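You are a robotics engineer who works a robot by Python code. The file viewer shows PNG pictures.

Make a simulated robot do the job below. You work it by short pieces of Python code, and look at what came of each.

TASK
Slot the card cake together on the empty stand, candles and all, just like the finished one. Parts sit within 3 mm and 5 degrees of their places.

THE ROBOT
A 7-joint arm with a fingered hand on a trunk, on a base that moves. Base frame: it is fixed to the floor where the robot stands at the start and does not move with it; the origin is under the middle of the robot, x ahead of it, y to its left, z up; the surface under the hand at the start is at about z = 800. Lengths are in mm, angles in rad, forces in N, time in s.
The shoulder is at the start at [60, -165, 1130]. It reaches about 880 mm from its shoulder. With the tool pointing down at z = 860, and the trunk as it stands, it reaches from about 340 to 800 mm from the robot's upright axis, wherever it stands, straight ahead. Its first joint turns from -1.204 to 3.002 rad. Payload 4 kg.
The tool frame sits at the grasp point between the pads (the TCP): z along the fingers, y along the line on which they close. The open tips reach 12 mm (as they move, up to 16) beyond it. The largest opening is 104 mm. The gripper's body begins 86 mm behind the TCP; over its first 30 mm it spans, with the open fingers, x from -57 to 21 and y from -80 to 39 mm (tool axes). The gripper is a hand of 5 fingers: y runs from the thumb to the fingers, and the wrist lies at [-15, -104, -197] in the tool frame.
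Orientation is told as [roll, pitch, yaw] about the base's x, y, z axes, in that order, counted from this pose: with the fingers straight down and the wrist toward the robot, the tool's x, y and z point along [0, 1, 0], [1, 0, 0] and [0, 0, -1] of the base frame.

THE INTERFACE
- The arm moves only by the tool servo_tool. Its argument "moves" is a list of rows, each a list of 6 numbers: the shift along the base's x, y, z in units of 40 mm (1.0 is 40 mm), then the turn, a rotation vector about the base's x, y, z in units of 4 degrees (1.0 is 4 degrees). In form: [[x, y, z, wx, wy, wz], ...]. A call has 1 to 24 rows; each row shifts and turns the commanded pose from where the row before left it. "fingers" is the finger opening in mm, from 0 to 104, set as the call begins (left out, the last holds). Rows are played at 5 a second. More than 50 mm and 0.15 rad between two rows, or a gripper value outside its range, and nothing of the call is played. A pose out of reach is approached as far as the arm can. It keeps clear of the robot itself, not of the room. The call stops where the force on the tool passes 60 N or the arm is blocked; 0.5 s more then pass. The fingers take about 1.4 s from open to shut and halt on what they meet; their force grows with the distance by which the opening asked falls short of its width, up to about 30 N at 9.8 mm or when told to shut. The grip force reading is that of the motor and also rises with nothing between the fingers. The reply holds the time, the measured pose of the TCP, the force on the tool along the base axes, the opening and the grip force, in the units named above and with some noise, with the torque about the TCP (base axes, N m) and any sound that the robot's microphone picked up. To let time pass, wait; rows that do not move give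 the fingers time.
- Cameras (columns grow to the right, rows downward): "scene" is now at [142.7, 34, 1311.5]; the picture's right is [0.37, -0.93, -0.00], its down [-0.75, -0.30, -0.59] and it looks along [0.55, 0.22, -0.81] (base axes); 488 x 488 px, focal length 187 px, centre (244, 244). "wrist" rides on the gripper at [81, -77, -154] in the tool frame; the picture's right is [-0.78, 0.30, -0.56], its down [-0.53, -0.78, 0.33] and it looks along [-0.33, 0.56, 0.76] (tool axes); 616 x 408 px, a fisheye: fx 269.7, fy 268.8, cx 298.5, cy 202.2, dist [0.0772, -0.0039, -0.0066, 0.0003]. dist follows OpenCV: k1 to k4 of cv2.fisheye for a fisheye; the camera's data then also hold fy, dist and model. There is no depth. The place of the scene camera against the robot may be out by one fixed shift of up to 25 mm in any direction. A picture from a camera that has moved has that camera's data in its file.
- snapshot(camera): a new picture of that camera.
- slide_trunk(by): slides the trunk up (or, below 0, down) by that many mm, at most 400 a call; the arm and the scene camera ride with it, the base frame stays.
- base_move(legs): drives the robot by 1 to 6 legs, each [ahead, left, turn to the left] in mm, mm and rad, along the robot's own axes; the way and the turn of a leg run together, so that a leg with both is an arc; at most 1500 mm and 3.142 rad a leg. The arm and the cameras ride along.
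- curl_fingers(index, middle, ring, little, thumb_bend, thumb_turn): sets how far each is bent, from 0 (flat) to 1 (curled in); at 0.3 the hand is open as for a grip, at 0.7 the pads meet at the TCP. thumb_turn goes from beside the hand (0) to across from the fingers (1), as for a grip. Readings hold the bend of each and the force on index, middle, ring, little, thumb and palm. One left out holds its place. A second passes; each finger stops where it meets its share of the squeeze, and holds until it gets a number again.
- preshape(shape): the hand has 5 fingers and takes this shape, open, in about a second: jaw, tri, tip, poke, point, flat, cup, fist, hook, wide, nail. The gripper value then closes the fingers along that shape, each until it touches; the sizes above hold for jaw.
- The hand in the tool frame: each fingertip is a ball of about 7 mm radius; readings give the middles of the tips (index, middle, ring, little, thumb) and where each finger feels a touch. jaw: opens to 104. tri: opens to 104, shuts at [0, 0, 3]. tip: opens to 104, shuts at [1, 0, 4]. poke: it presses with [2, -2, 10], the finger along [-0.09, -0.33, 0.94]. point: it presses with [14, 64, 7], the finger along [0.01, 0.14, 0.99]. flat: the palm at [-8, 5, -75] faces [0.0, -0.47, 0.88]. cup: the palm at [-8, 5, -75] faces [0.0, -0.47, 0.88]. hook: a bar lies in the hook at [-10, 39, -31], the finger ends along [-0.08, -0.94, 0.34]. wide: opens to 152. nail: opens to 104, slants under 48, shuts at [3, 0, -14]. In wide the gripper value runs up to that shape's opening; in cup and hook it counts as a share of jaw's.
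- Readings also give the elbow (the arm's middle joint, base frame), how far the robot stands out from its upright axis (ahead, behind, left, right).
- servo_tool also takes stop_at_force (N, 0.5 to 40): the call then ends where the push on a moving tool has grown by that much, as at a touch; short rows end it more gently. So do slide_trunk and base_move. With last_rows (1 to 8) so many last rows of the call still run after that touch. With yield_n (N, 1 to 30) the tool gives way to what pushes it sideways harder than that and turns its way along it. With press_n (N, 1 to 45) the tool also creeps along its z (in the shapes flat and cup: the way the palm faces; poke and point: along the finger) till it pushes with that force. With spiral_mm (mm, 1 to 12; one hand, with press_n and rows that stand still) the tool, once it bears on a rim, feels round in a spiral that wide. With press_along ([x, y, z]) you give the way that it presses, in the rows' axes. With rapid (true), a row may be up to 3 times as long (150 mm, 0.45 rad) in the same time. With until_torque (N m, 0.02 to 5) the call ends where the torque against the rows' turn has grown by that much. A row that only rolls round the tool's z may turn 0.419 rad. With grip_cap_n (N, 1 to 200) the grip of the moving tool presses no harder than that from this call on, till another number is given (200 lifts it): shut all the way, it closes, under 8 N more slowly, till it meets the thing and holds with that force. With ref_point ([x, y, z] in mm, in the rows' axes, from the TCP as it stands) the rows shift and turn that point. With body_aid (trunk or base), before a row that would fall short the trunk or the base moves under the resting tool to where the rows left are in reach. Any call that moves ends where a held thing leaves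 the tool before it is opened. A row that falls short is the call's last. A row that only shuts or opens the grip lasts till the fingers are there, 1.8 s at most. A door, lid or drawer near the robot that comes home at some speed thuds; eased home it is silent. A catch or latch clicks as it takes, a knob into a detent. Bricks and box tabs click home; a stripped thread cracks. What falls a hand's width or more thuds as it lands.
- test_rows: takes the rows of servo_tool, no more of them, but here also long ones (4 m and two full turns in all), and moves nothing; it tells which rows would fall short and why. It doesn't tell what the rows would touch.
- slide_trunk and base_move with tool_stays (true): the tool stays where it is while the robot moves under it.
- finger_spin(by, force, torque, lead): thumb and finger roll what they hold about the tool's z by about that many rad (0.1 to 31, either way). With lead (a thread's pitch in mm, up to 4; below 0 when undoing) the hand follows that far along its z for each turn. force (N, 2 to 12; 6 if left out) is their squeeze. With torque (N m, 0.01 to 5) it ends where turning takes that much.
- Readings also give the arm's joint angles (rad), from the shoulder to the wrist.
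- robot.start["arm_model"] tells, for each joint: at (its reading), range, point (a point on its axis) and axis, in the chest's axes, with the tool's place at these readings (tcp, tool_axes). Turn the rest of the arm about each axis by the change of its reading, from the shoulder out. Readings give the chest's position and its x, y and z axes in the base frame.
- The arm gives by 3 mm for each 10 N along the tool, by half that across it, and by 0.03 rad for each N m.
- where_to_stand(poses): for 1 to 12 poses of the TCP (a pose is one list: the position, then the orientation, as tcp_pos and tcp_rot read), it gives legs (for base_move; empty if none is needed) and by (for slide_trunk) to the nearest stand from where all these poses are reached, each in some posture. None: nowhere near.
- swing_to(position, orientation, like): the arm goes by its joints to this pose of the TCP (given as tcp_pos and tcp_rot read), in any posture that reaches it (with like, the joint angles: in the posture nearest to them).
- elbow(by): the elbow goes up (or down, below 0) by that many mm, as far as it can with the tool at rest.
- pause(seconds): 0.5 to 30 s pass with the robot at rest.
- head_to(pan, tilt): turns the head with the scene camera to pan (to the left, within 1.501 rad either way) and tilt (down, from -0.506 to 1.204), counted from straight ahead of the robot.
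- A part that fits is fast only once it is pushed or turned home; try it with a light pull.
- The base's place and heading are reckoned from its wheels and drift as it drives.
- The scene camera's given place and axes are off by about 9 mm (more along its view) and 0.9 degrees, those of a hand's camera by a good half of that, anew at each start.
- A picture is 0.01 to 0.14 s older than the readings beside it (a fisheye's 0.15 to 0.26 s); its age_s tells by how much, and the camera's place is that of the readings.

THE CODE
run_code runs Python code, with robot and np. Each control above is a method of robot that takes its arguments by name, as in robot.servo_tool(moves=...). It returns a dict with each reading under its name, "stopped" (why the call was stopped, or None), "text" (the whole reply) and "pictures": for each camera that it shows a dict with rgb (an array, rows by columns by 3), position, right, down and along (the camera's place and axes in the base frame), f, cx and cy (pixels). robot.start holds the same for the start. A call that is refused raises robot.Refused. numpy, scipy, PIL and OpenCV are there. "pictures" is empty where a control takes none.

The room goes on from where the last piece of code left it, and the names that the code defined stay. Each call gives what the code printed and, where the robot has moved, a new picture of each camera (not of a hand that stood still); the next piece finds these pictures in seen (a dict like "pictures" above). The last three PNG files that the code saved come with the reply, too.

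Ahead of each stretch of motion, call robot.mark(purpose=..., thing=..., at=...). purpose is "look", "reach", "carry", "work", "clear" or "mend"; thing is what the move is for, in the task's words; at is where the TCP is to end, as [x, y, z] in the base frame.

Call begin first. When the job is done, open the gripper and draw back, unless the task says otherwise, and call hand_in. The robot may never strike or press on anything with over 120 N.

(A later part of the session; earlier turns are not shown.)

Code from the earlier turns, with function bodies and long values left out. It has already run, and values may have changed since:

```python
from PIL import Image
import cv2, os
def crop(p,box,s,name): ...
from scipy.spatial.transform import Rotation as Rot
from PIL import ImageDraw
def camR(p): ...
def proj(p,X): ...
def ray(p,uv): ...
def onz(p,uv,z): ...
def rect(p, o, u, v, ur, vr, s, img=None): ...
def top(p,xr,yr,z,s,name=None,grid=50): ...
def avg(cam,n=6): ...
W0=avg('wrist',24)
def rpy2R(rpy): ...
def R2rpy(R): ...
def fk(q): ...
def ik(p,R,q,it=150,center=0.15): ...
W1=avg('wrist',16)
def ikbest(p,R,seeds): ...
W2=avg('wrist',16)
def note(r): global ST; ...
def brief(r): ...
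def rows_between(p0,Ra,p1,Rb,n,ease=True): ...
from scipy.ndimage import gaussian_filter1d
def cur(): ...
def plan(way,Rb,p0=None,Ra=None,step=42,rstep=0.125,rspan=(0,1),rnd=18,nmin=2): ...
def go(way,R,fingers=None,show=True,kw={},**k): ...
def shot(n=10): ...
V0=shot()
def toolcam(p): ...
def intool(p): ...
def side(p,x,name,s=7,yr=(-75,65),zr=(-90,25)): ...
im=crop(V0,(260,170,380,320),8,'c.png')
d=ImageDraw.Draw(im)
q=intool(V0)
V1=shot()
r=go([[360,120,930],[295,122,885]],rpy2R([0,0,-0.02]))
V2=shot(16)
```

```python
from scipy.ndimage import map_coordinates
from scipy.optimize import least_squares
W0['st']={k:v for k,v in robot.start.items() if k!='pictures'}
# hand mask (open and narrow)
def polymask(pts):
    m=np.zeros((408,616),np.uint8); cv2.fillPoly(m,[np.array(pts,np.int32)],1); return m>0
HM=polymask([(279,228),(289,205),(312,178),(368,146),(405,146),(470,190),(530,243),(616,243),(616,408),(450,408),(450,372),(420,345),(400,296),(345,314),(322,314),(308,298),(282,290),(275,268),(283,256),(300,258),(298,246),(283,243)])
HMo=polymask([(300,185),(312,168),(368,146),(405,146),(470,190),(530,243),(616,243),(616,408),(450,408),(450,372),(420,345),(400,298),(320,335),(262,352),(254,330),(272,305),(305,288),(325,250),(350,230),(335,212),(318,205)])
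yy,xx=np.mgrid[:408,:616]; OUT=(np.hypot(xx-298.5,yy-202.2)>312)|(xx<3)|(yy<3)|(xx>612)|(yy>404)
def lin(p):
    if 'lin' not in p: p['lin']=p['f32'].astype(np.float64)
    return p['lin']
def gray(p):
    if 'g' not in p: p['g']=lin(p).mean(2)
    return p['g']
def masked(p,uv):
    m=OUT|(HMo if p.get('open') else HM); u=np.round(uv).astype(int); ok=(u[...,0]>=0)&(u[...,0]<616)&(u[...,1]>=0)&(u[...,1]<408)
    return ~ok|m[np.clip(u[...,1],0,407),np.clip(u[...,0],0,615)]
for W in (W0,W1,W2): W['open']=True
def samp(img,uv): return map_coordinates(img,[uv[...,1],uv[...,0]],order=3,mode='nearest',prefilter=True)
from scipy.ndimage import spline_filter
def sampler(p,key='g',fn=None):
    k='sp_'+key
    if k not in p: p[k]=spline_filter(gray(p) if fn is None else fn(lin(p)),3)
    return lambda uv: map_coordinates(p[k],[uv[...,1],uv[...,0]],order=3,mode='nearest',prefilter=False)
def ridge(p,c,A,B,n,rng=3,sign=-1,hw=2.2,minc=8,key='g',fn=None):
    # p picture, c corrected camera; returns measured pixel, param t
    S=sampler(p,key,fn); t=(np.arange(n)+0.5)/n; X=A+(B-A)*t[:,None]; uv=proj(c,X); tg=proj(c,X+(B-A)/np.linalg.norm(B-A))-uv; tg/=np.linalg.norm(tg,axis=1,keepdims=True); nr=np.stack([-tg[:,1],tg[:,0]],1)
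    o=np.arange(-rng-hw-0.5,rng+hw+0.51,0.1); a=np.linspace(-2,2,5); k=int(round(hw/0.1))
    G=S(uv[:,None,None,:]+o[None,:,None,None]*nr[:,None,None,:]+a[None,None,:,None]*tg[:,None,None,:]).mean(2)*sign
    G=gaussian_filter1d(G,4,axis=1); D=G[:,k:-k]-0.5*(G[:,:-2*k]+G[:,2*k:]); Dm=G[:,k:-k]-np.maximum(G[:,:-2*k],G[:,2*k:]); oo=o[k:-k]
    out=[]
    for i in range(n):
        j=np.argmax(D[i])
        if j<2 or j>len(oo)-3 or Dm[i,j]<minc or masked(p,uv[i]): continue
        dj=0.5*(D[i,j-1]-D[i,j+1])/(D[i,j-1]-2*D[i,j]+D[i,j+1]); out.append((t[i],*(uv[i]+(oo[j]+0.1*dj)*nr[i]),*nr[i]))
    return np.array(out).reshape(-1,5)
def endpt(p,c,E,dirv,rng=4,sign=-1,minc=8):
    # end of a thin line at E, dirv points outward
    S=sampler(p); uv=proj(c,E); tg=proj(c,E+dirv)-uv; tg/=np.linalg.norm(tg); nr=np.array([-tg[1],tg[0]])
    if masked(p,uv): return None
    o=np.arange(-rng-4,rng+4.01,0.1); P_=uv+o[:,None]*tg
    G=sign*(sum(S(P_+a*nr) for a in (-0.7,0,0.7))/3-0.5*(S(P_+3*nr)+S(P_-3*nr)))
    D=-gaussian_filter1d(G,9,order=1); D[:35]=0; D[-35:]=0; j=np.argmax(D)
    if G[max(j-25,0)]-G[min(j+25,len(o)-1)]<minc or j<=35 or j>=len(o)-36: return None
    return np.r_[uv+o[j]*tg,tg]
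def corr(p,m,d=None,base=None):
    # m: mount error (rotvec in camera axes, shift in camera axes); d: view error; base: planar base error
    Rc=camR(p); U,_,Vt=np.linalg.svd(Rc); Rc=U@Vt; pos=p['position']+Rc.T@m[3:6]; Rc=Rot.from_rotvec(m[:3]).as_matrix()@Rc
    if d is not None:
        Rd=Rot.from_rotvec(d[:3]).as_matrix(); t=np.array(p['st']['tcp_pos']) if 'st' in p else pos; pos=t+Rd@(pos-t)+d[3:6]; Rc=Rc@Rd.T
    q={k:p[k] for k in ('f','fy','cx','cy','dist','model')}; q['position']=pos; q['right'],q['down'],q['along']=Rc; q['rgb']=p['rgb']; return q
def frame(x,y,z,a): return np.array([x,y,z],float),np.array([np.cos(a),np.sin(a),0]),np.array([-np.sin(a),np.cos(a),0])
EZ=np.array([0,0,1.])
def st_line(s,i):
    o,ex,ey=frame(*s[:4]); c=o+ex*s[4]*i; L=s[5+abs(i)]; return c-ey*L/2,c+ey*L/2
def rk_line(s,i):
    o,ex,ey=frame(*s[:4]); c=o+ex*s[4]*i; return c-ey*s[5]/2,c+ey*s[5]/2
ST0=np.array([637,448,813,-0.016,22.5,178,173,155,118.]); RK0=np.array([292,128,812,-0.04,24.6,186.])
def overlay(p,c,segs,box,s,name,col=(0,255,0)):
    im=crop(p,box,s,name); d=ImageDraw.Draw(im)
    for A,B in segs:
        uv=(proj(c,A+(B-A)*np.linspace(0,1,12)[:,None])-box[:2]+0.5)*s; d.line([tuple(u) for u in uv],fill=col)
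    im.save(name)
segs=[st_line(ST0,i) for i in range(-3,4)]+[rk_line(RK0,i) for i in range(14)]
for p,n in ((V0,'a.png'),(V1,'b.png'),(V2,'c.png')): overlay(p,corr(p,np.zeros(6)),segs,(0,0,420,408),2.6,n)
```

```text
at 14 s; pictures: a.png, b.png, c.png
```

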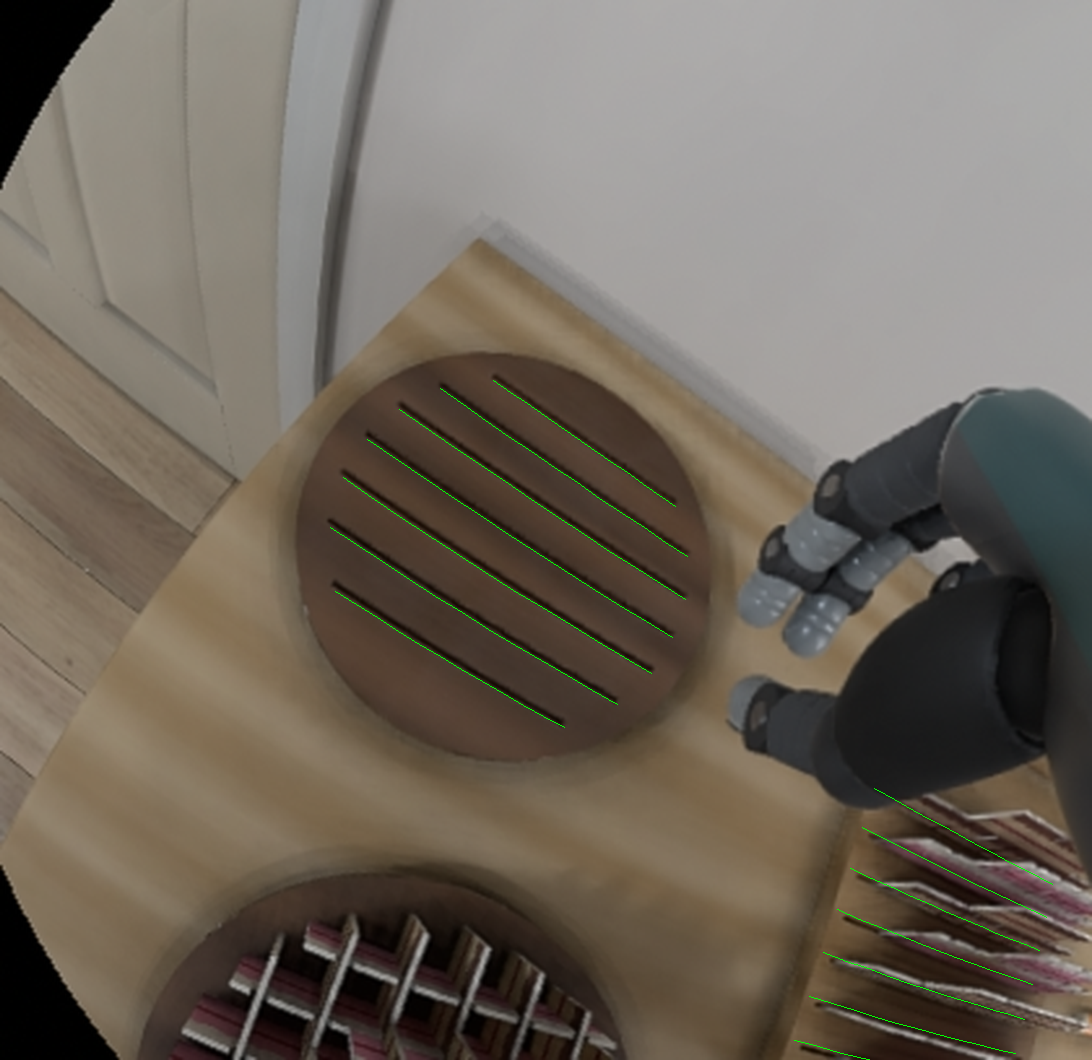

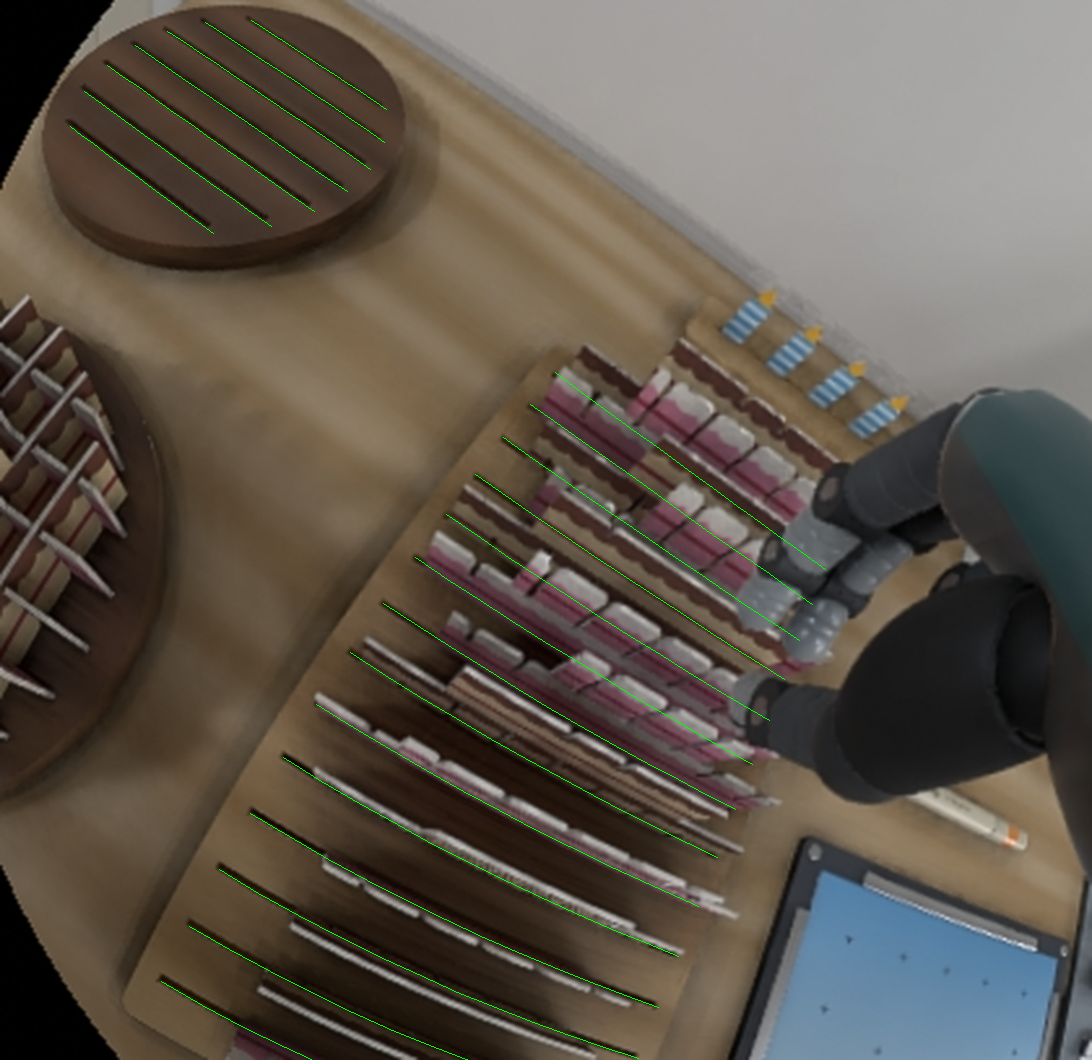

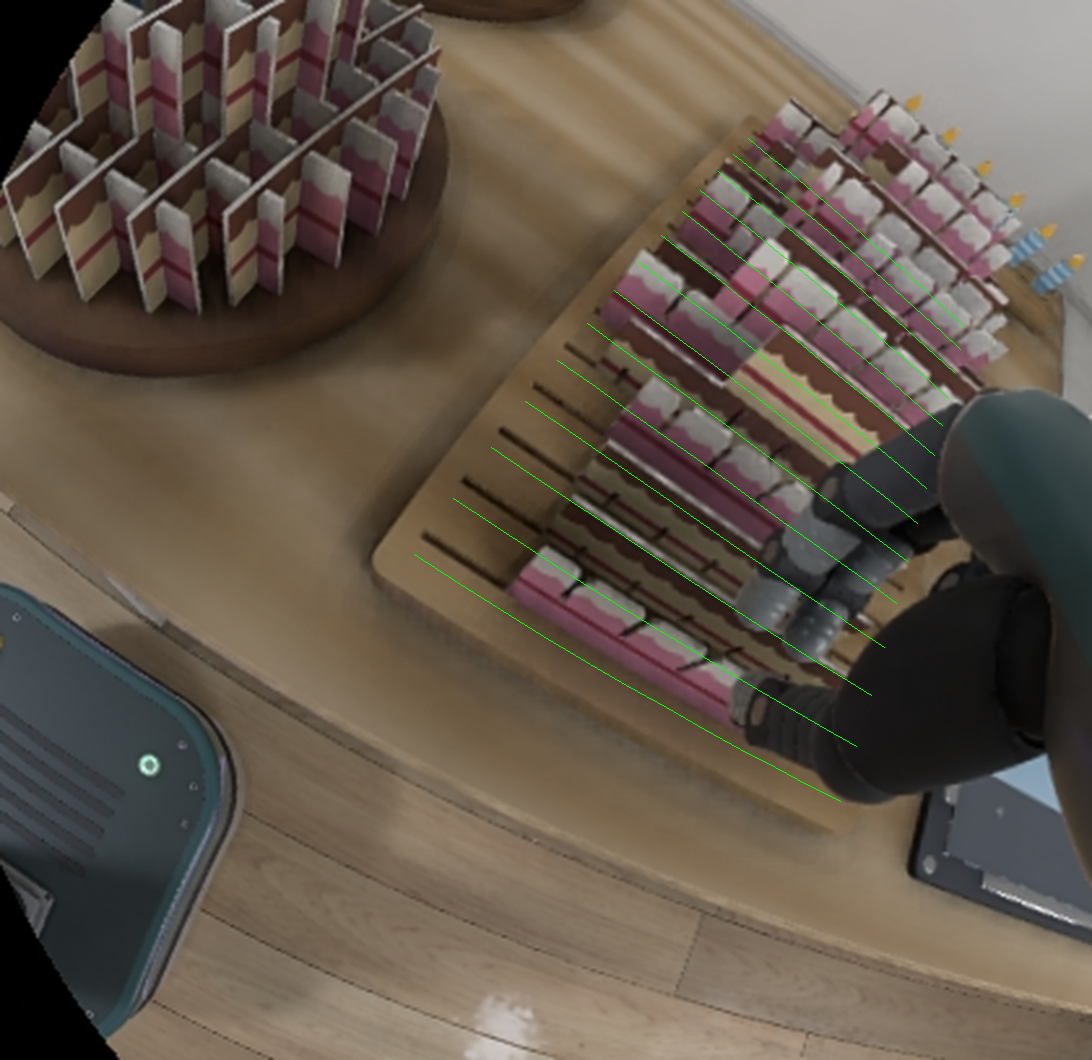

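```python
print(seen['wrist']['position'],V2['position'],seen['wrist']['age_s'])
print(cv2.phaseCorrelate(seen['wrist']['rgb'].astype(np.float32).mean(2)[:200,:250],V2['f32'].mean(2)[:200,:250]),cv2.phaseCorrelate(V2['f32'].mean(2)[:200,:250],V2['f32'].mean(2)[:200,:250]))
def tri(obs):
    A=np.zeros((3,3)); b=np.zeros(3)
    for c,uv in obs:
        d=ray(c,np.array(uv,float)); d/=np.linalg.norm(d); M=np.eye(3)-np.outer(d,d); A+=M; b+=M@c['position']
    X=np.linalg.solve(A,b); return X,[proj(c,X)-uv for c,uv in obs]
f=lambda u:(np.array(u)/2.6-0.5)
for a,b in [((422,535),(158,978)),((462,479),(188,924)),((499,429),(218,866)),((534,385),(250,810)),((566,345),(282,754))]:
    print(tri([(V2,f(a)),(V1,f(b))]))
```

```text
[ 220.3  206.2 1042.1] [ 220.3  206.2 1042.1] 0.189
((-0.004870384105984726, 0.0031938101688950837), 0.9966618305206298) ((5.377401635087153e-09, 0.0), 0.9999999845938023)
(array([299.45, 221.71, 821.7 ]), [array([-0.12, -0.08]), array([0.11, 0.06])])
(array([323.18, 220.21, 822.36]), [array([0.35, 0.25]), array([-0.35, -0.2 ])])
(array([347.32, 219.44, 821.71]), [array([0.24, 0.18]), array([-0.26, -0.15])])
(array([371.07, 218.24, 821.62]), [array([0.16, 0.13]), array([-0.18, -0.11])])
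(array([394.94, 217.42, 821.74]), [array([-0.02, -0.02]), array([0.02, 0.01])])
at 14 s; pictures: none, as the robot has not moved
```

```python
RK0=np.array([296,128,821.7,-0.04,23.9,186.])
def stand_obs(p,c,s,rng=2.5,which=range(-3,4)):
    ob=[]
    for i in which:
        A,B=st_line(s,i); u=(B-A)/np.linalg.norm(B-A)
        for t,x,y,nx,ny in ridge(p,c,A+5*u,B-5*u,10,rng=rng):
            L=np.linalg.norm(B-A); ob.append(('s',i,(5+t*(L-10))/L,x,y,nx,ny,1.))
        for E,dv,t in ((A,-u,0),(B,u,1)):
            e=endpt(p,c,E,dv,rng=rng+1)
            if e is not None: ob.append(('s',i,t,*e,0.6))
    return ob
def rack_obs(p,c,s,rng=2.5,left=(0,1,2,3,4,7,10),right=()):
    ob=[]
    for i in set(left)|set(right):
        A,B=rk_line(s,i); u=(B-A)/np.linalg.norm(B-A); L=np.linalg.norm(B-A); fr=26 if i<4 else 12
        for sd,E,dv in ((1,B,u),(0,A,-u)):
            if i not in (left if sd else right): continue
            for t,x,y,nx,ny in ridge(p,c,E-4*dv,E-fr*dv,3 if i<4 else 1,rng=rng):
                a=(4+t*(fr-4))/L; ob.append(('r',i,1-a if sd else a,x,y,nx,ny,1.))
            e=endpt(p,c,E,dv,rng=rng+1)
            if e is not None: ob.append(('r',i,sd,*e,0.6))
    return ob
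def obs_res(ob,c,s,rk):
    if not ob: return np.zeros(0)
    X=[]; cache={}
    for k,i,t,*_ in ob:
        if (k,i) not in cache: cache[k,i]=st_line(s,i) if k=='s' else rk_line(rk,i)
        A,B=cache[k,i]; X.append(A+(B-A)*t)
    a=np.array([o[3:] for o in ob]); uv=proj(c,np.array(X)); return ((uv-a[:,:2])*a[:,2:4]).sum(1)*a[:,4]
CV=[(W0,dict(left=(0,1,2,3,4,7,10),right=(1,2,3)),1,1),(W1,dict(left=(1,2,3,4)),1,1),(W2,None,1,1),(V0,None,1,0),(V1,dict(left=(0,1,2,3,4,7,10),right=(3,)),1,0),(V2,dict(left=(0,1,2,3,4)),0,0)]
M=np.zeros(6); STP=ST0.copy(); RKP=RK0.copy(); DV=np.zeros((len(CV),6))
DV[0,3:5]=[0,0]; DV[1,3:5]=[-2,0]; DV[2,3:5]=[0,0]
def run_ba(CV,rngs=(4,2.5,1.5)):
    global M,STP,RKP,DV,OB
    for rng in rngs:
        OB=[]
        for j,(p,rk,st,mv) in enumerate(CV):
            c=corr(p,M,DV[j]); OB.append((stand_obs(p,c,STP,rng) if st else [])+(rack_obs(p,c,RKP,rng,**rk) if rk else []))
        def F(x):
            m,s,rk,dv=x[:6],x[6:15],x[15:21],x[21:].reshape(-1,6); R=[m[:3]/0.006,m[3:]/2.5]
            for j,(p,_,_,mv) in enumerate(CV):
                R.append(obs_res(OB[j],corr(p,m,dv[j]),s,rk)/0.2); R.append(dv[j]/([0.0015,0.0015,0.006,4,4,0.7] if mv else [0.0015]*3+[0.5]*3))
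            return np.concatenate(R)
        x0=np.r_[M,STP,RKP,DV.ravel()]; so=least_squares(F,x0,loss='soft_l1',f_scale=1.5,x_scale='jac',max_nfev=25); x=so.x
        M,STP,RKP,DV=x[:6],x[6:15],x[15:21],x[21:].reshape(-1,6)
    sd=np.sqrt(np.diag(np.linalg.inv(so.jac.T@so.jac)))
    with np.printoptions(precision=4):
        print('M',M,'\n sd',sd[:6]); print('stand',STP,'\n sd',sd[6:15]); print('rack',RKP,'\n sd',sd[15:21])
        for j,(p,*_) in enumerate(CV):
            e=obs_res(OB[j],corr(p,M,DV[j]),STP,RKP); print(j,len(e),'rms %.2f'%np.sqrt(np.mean(e**2)),DV[j])
run_ba(CV)
```

```text
M [-0.0045  0.0026 -0.0007 -0.0801 -0.0178  0.0167] 
 sd [0.0018 0.002  0.002  2.4997 2.4974 2.498 ]
stand [635.9061 451.1453 820.3166  -0.017   21.9743 176.0298 170.7958 152.7926 116.8333] 
 sd [2.662  2.6455 2.6367 0.0021 0.0568 0.5688 0.4712 0.4469 0.3893]
rack [296.5977 132.407  820.05    -0.042   23.8846 181.1562] 
 sd [2.5775 2.5902 2.6544 0.002  0.0613 0.552 ]
0 117 rms 0.07 [-0.0004 -0.0006  0.0012 -0.4077  0.904  -0.118 ]
1 94 rms 0.08 [ 0.0006 -0.0002  0.0023 -2.3661 -0.9439  0.6711]
2 56 rms 0.12 [ 0.0002 -0.0001  0.0004 -1.1951  0.8232  0.1013]
3 84 rms 0.08 [-0.001   0.0011  0.0024 -0.0713 -0.2567 -0.3967]
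4 107 rms 0.07 [ 0.001  -0.0017 -0.0016  0.1749  0.0674  1.1955]
5 18 rms 0.09 [-0.0003  0.001  -0.0004 -0.0403  0.1676 -0.8585]
at 14 s; pictures: none, as the robot has not moved
```

```python
CAMS={'W0':corr(W0,M,DV[0]),'W1':corr(W1,M,DV[1]),'W2':corr(W2,M,DV[2]),'V0':corr(V0,M,DV[3]),'V1':corr(V1,M,DV[4]),'V2':corr(V2,M,DV[5])}
def face(c,o,u,ur,vr,s=6,v=EZ,tick=10,gain=1.3):
    # picture of plane through o; columns along u, up along v
    im=Image.fromarray(np.clip(rect(c,o,u,v,ur,vr,s)*gain,0,255).astype(np.uint8)); d=ImageDraw.Draw(im)
    for a in np.arange(np.ceil(ur[0]/tick)*tick,ur[1],tick):
        d.text(((a-ur[0])*s-6,1),'%d'%a,fill=(255,255,0))
        for b in np.arange(np.ceil(vr[0]/tick)*tick,vr[1],tick):
            x=(a-ur[0])*s; y=(vr[1]-b)*s; d.ellipse([x-1,y-1,x+1,y+1],fill=(0,255,0))
    for b in np.arange(np.ceil(vr[0]/tick)*tick,vr[1],tick): d.text((1,(vr[1]-b)*s-5),'%d'%b,fill=(255,255,0))
    return im
def stack(ims,name):
    W=max(i.width for i in ims); o=Image.new('RGB',(W,sum(i.height+4 for i in ims))); y=0
    for i in ims: o.paste(i,(0,y)); y+=i.height+4
    o.save(name)
def rface(c,i,vr=(-5,70),s=6,off=-1):
    o,ex,ey=frame(*RKP[:4]); return face(c,o+ex*(RKP[4]*i+off),-ey,(-100,100),vr,s)
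stack([rface(CAMS['V2'],0,(-5,45)),rface(CAMS['V2'],1,(-5,45)),rface(CAMS['V2'],3,(-5,45))],'a.png')
stack([rface(CAMS['V2'],4,(-5,80)),rface(CAMS['V2'],5,(-5,80))],'b.png')
stack([rface(CAMS['W0'],i,(20,80)) for i in (8,10,12)],'c.png')
```

```text
at 14 s; pictures: a.png, b.png, c.png
```

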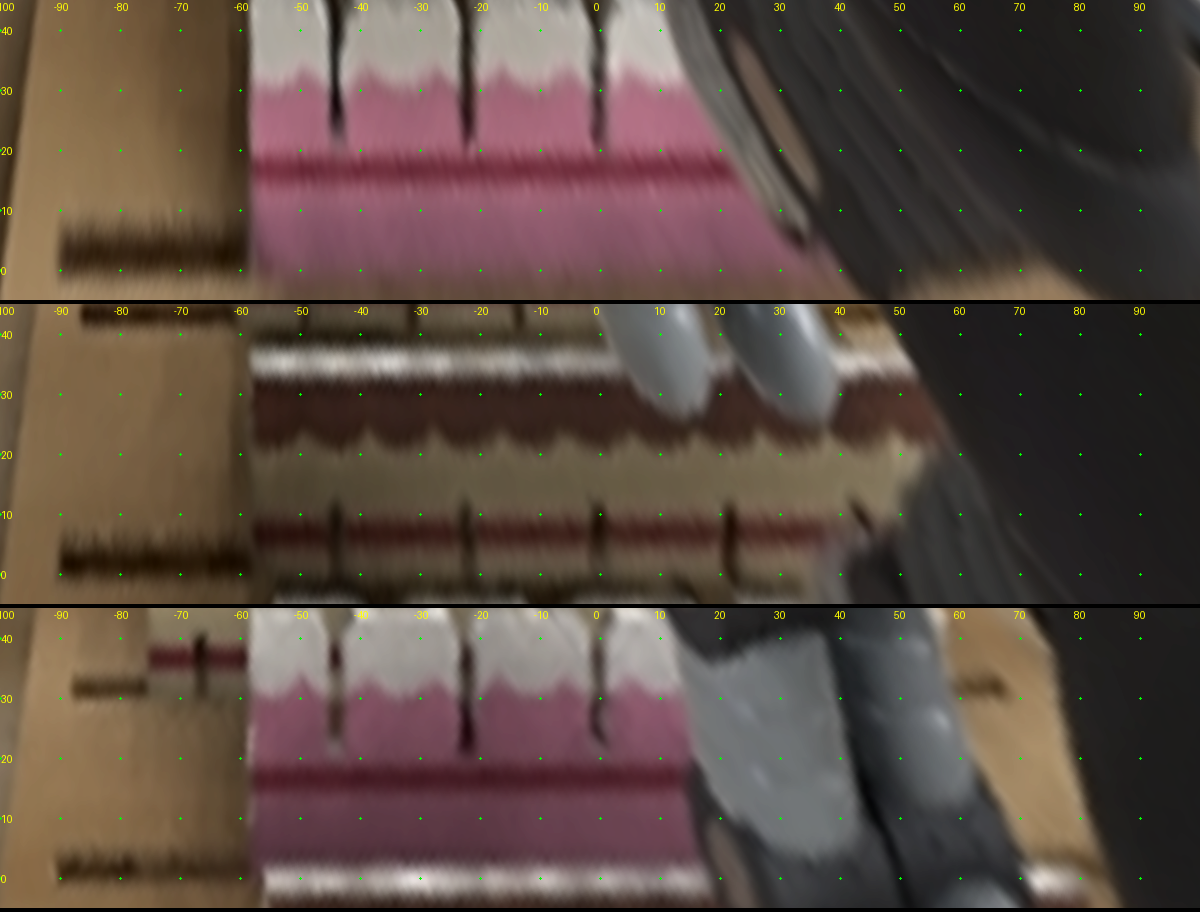

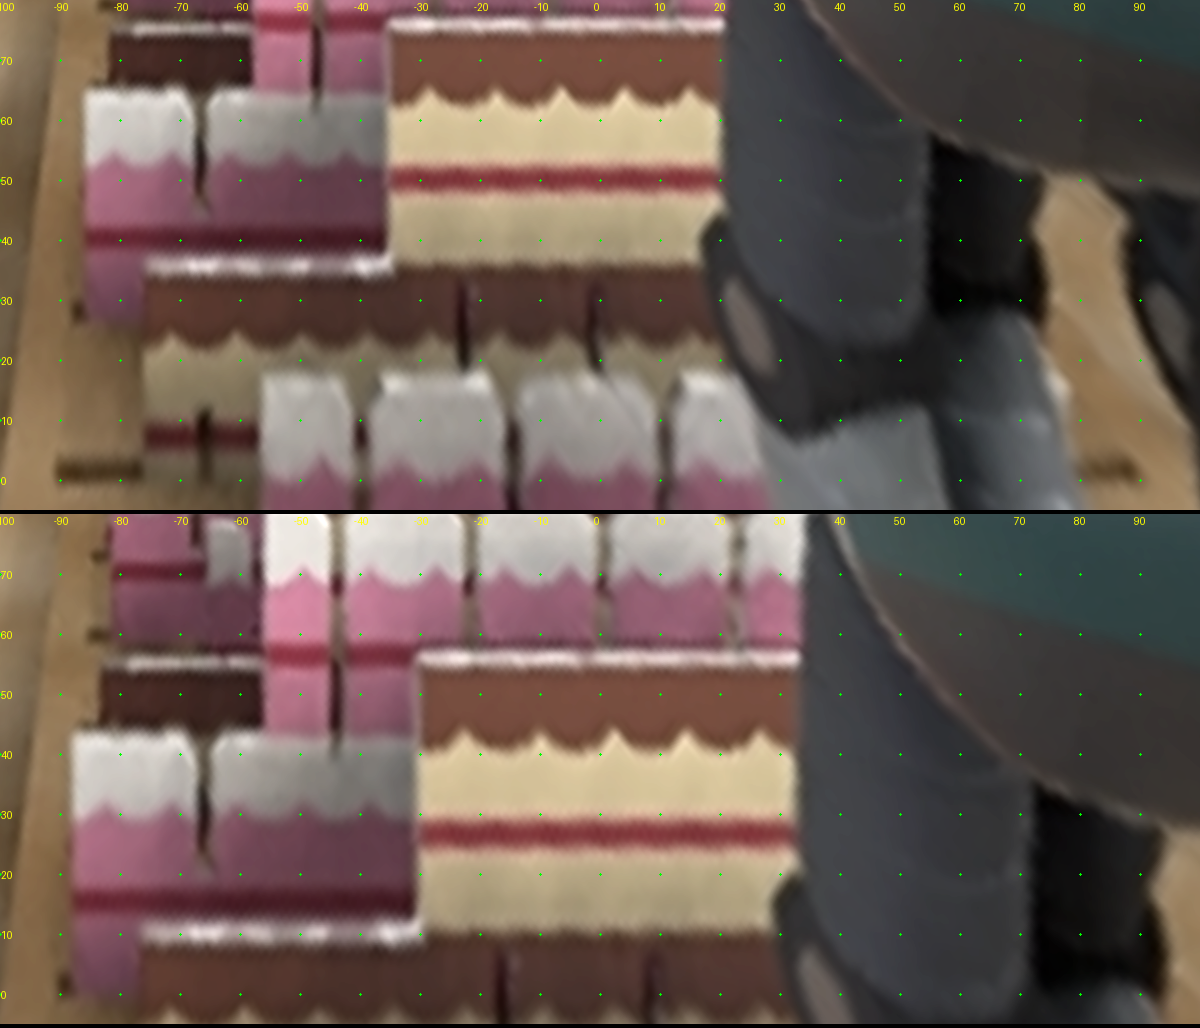

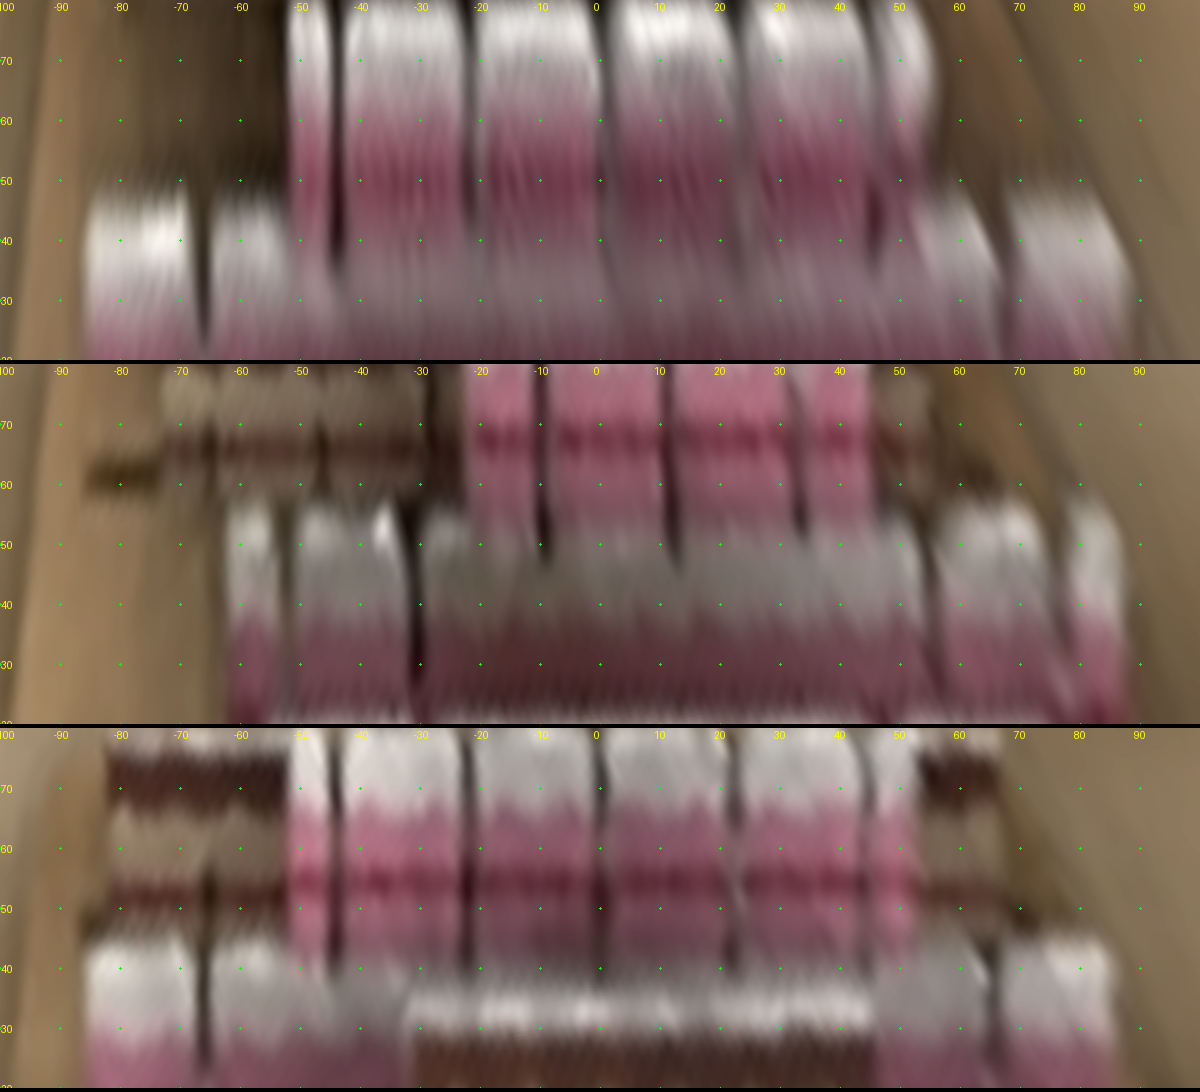

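```python
tc=[toolcam(p) for p in (W0,V0,V1,V2)]
CT=np.mean([t[0] for t in tc],0); RCT=Rot.from_matrix([t[1] for t in tc]).mean().as_matrix(); print(CT,[Rot.from_matrix(t[1]@RCT.T).as_rotvec()*1000 for t in tc])
def toolpose(c):
    # true tool pose from a corrected camera
    Rc=Rot.from_rotvec(M[:3]).as_matrix().T@camR(c); R=Rc.T@RCT; pos=c['position']-Rc.T@M[3:6]
    return pos-R@CT,R
def tcam(p):
    # the corrected camera in the tool frame
    q={k:p[k] for k in ('f','fy','cx','cy','dist','model','rgb')}; q['position']=CT+RCT.T@M[3:6]; q['right'],q['down'],q['along']=Rot.from_rotvec(M[:3]).as_matrix()@RCT; return q
def rack_pt(i,u,h,dx=0):
    o,ex,ey=frame(*RKP[:4]); return o+ex*(RKP[4]*i+dx)+ey*u+EZ*h
p_,R_=toolpose(CAMS['V2']); print(p_,R2rpy(R_)*1000)
tgt=rack_pt(0,4.5,42-10+3.7,0.8); print(tgt)
robot.mark(purpose='reach',thing='first low pink card',at=list(map(float,tgt)))
r=go([tgt+[0,0,20],tgt],rpy2R([0,0,RKP[3]]),p0=p_,Ra=R_,step=10,rnd=3,rspan=(0,0.4),kw=dict(stop_at_force=4))
V3=shot(); p_,R_=toolpose(corr(V3,M)); print(p_,R2rpy(R_)*1000,r['joint angles'])
crop(V3,(160,150,380,340),5.5,'a.png')
```

```text
[  81.22  -77.19 -153.96] [array([ 0.66, -1.19,  0.07]), array([ 1.44, -0.58, -2.46]), array([-0.83,  1.98,  1.95]), array([-1.27, -0.21,  0.44])]
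[295.51 123.93 886.96] [  0.63   4.01 -18.47]
[297.59 136.87 855.75]
t 16.2 stop None p [297.6, 136.7, 854.9] rot [0.004, 0.003, -0.042] F [0.0, -0.1, 0.3] T [-0.03, -0.01, 0.02] w 9.3 g 0.2 ff [0.1, 0.0, 0.0, 0.0, 0.1, 0.1]
[297.75 136.69 855.29] [  4.46   5.04 -39.85] [1.452, 2.19, -1.859, 2.498, -2.183, 0.709, -2.576]
at 16 s; pictures: scene, wrist, a.png
```

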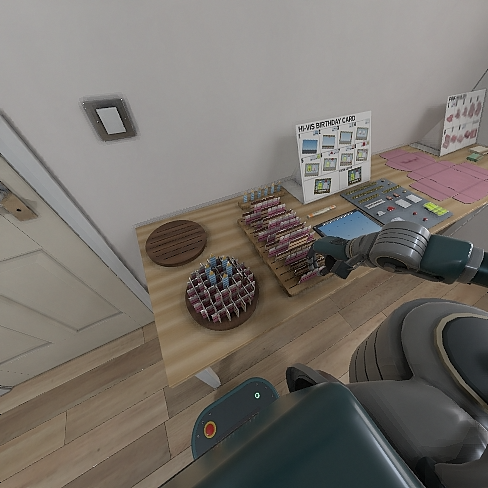

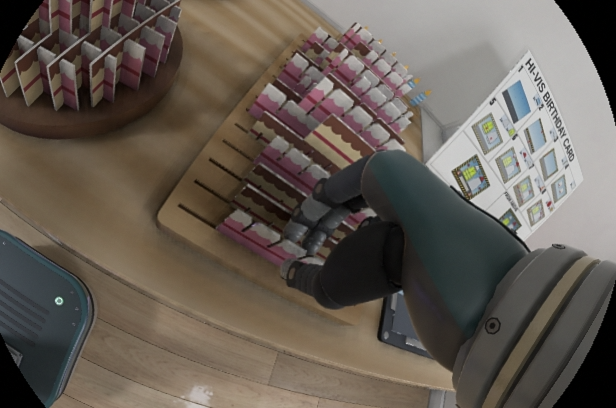

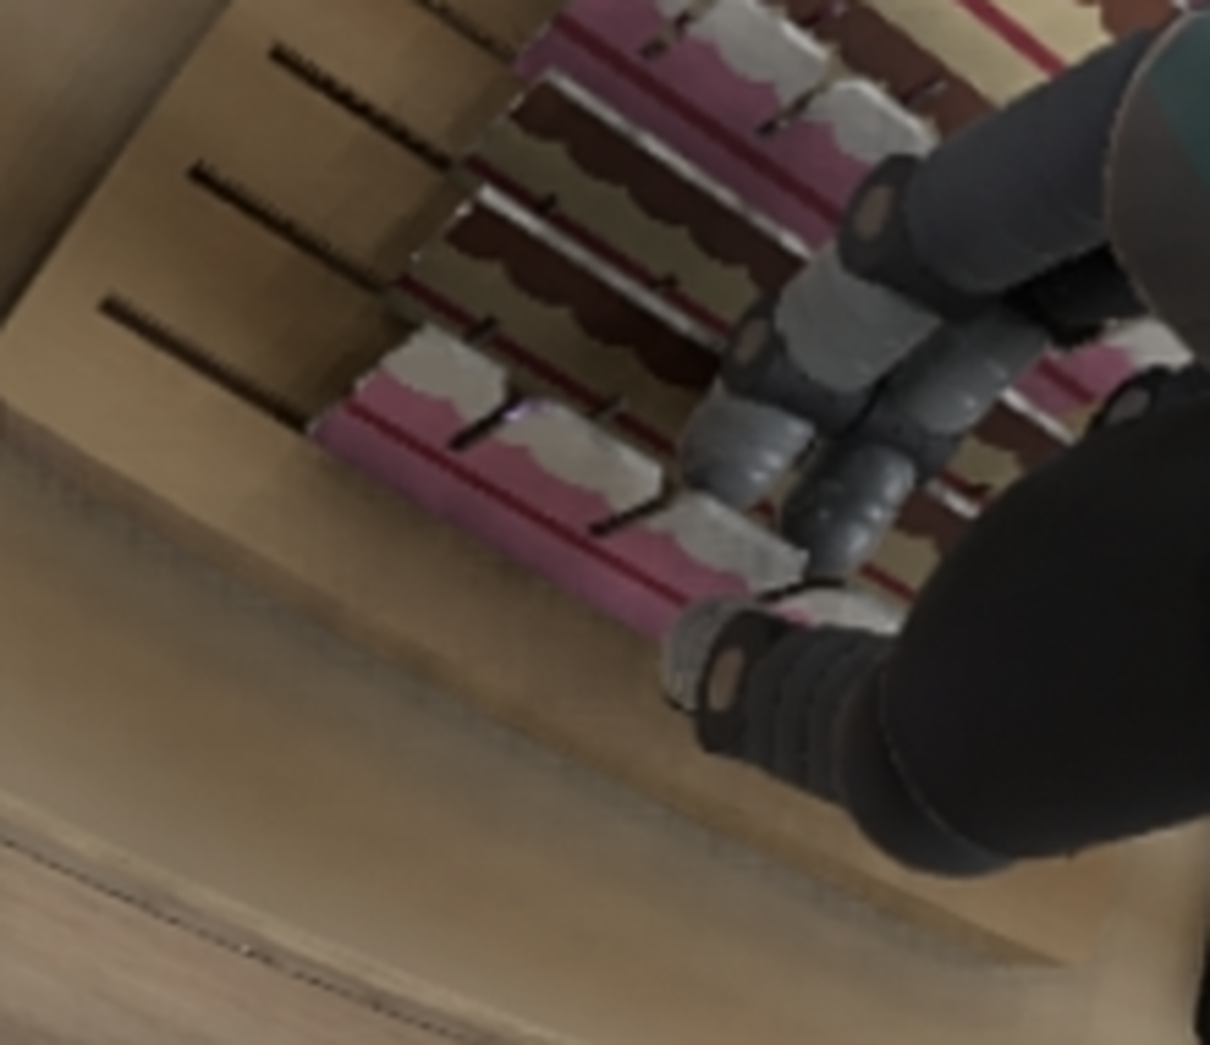

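```python
r=note(robot.servo_tool(moves=[[0]*6],fingers=0,grip_cap_n=12)); print(r['text'])
V4=shot(); p_,R_=toolpose(corr(V4,M)); print(p_,R2rpy(R_)*1000)
crop(V4,(160,150,380,340),5.5,'a.png')
```

```text
clock: 17.1
tcp_pos: [297.4, 136.2, 854.9]
tcp_rot: [0.004, 0.003, -0.042]
contact_force: [-0.6, -0.3, -0.6]
mean force: [-0.02, 0.11, 0.27]
ft_torque: [-0.01, -0.03, 0.06]
width: 0.1
grip_force: 12.0
shape: tri
bend: [0.7, 0.7, 0.96, 0.97, 0.7, 1.0]
finger forces: [2.2, 3.2, 0.0, 0.1, 5.3, 0.0]
fingertips: [[8.2, 5.7, 3.7], [-8.9, 4.8, 4.5], [-24.7, -7.0, -57.0], [-35.8, -7.8, -62.9], [-1.1, -7.9, 2.5]]
touch: [[8.6, 0.7, 4.3], [-9.1, 0.2, 3.3], -, -, [-0.4, -3.0, 2.8]]
joint angles: [1.452, 2.192, -1.859, 2.496, -2.182, 0.707, -2.578]
elbow: [-100.2, 48.6, 1150.3]
joints allow a turn about the tool's z of: [0.0, -0.175]
trunk travel left (down, up): [-624.0, 286.0]
robot x, y, heading: [17.4, 500.9, -0.007]
stands out: [324.0, 240.0, 240.0, 525.0]
chest position: [22.8, 496.8, 1133.6]
chest axes: [[1.0, -0.0059, 0.0002], [0.0059, 1.0, 0.0037], [-0.0002, -0.0037, 1.0]]
head pan, tilt: [-0.497, 0.85]
[297.58 136.22 855.2 ] [  4.15   5.26 -40.22]
at 17 s; pictures: scene, wrist, a.png
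```

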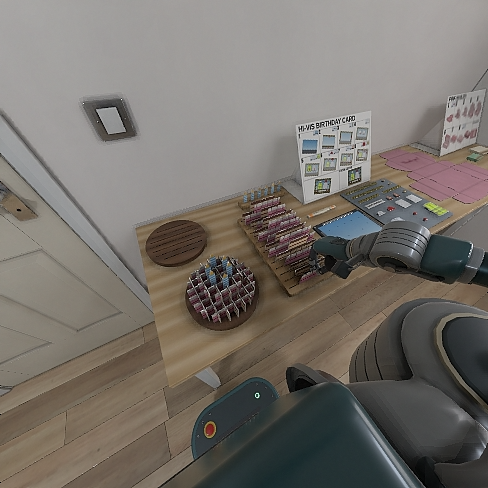

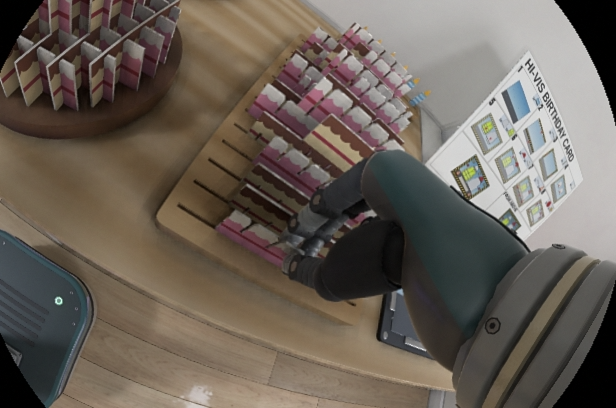

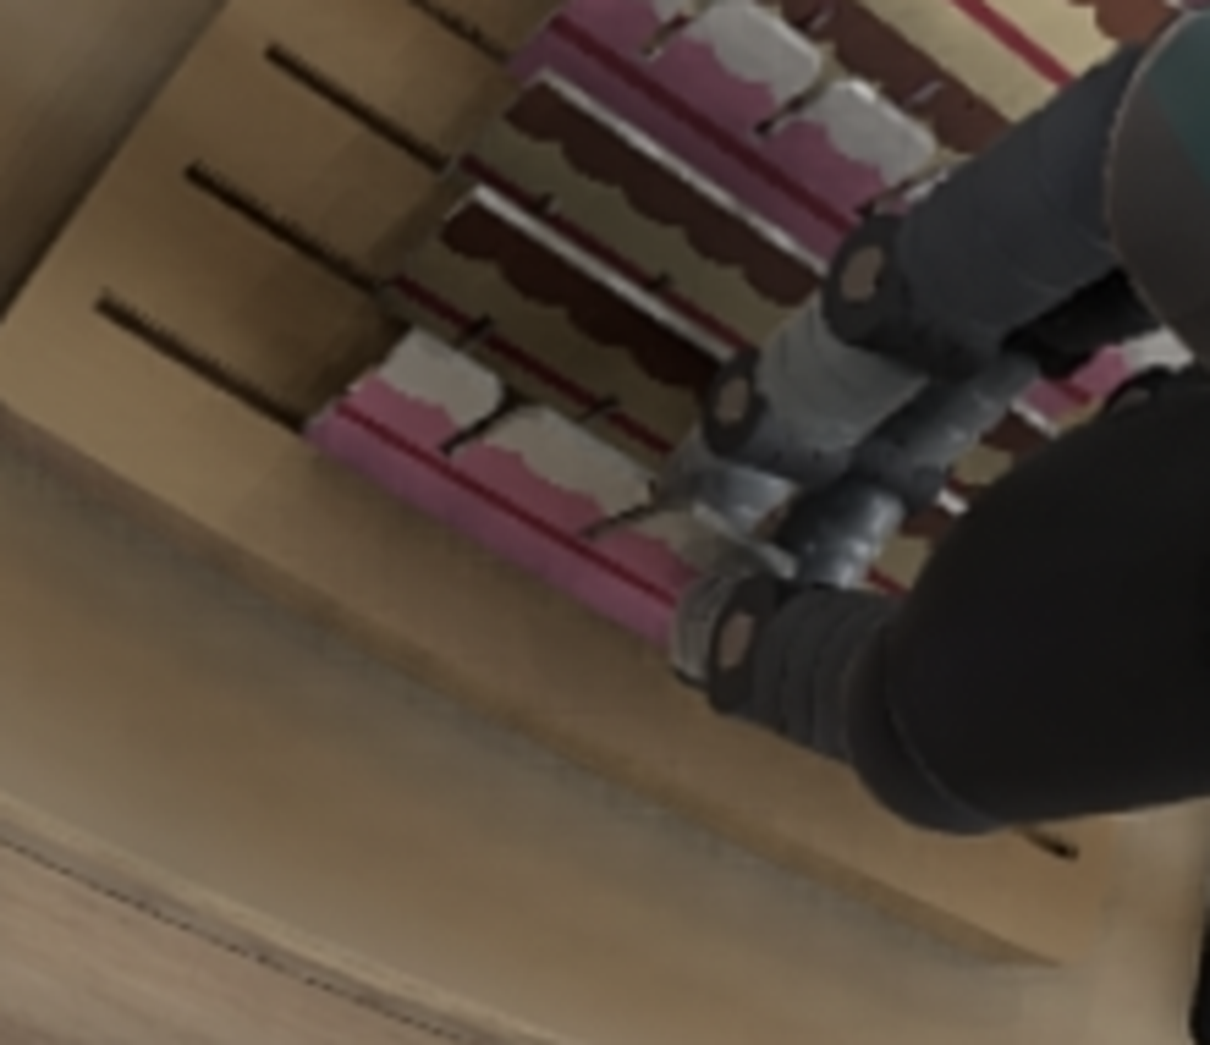

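```python
robot.mark(purpose='carry',thing='first low pink card',at=[297,136,925])
r=note(robot.slide_trunk(by=70,stop_at_force=8)); print(r['text'])
V5=shot(16); p_,R_=toolpose(corr(V5,M)); print(p_,R2rpy(R_)*1000)
crop(V5,(160,150,380,340),5.5,'a.png')
stack([face(tcam(v),[0,-2.2,0],[-1,0,0],(-70,80),(-55,15),7,v=[0,0,-1]) for v in (V4,V5)],'b.png')
```

```text
clock: 21.9
tcp_pos: [297.8, 136.7, 923.8]
tcp_rot: [0.004, 0.005, -0.042]
contact_force: [0.4, 0.4, 0.5]
ft_torque: [0.01, -0.02, -0.05]
width: 0.1
grip_force: 12.7
shape: tri
bend: [0.7, 0.7, 1.0, 1.0, 0.71, 1.0]
finger forces: [4.9, 6.1, 0.0, 0.0, 11.0, 0.1]
fingertips: [[9.2, 5.7, 4.1], [-8.9, 4.8, 4.5], [-24.6, -4.3, -64.9], [-37.1, -5.3, -70.0], [-0.4, -7.0, 3.3]]
touch: [[8.9, 0.7, 2.8], [-7.6, 0.3, 3.5], -, -, [-0.5, -0.7, 3.9]]
joint angles: [1.445, 2.194, -1.84, 2.501, -2.164, 0.712, -2.583]
elbow: [-101.4, 49.8, 1216.4]
trunk travel left (down, up): [-694.0, 216.0]
robot x, y, heading: [17.4, 500.9, -0.007]
stands out: [324.0, 240.0, 240.0, 525.0]
chest position: [21.7, 496.5, 1198.4]
chest axes: [[1.0, -0.0059, 0.0002], [0.0059, 1.0, 0.0036], [-0.0002, -0.0036, 1.0]]
head pan, tilt: [-0.497, 0.85]
[297.55 135.77 924.2 ] [  4.76   4.56 -40.7 ]
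at 22 s; pictures: scene, wrist, a.png, b.png
```

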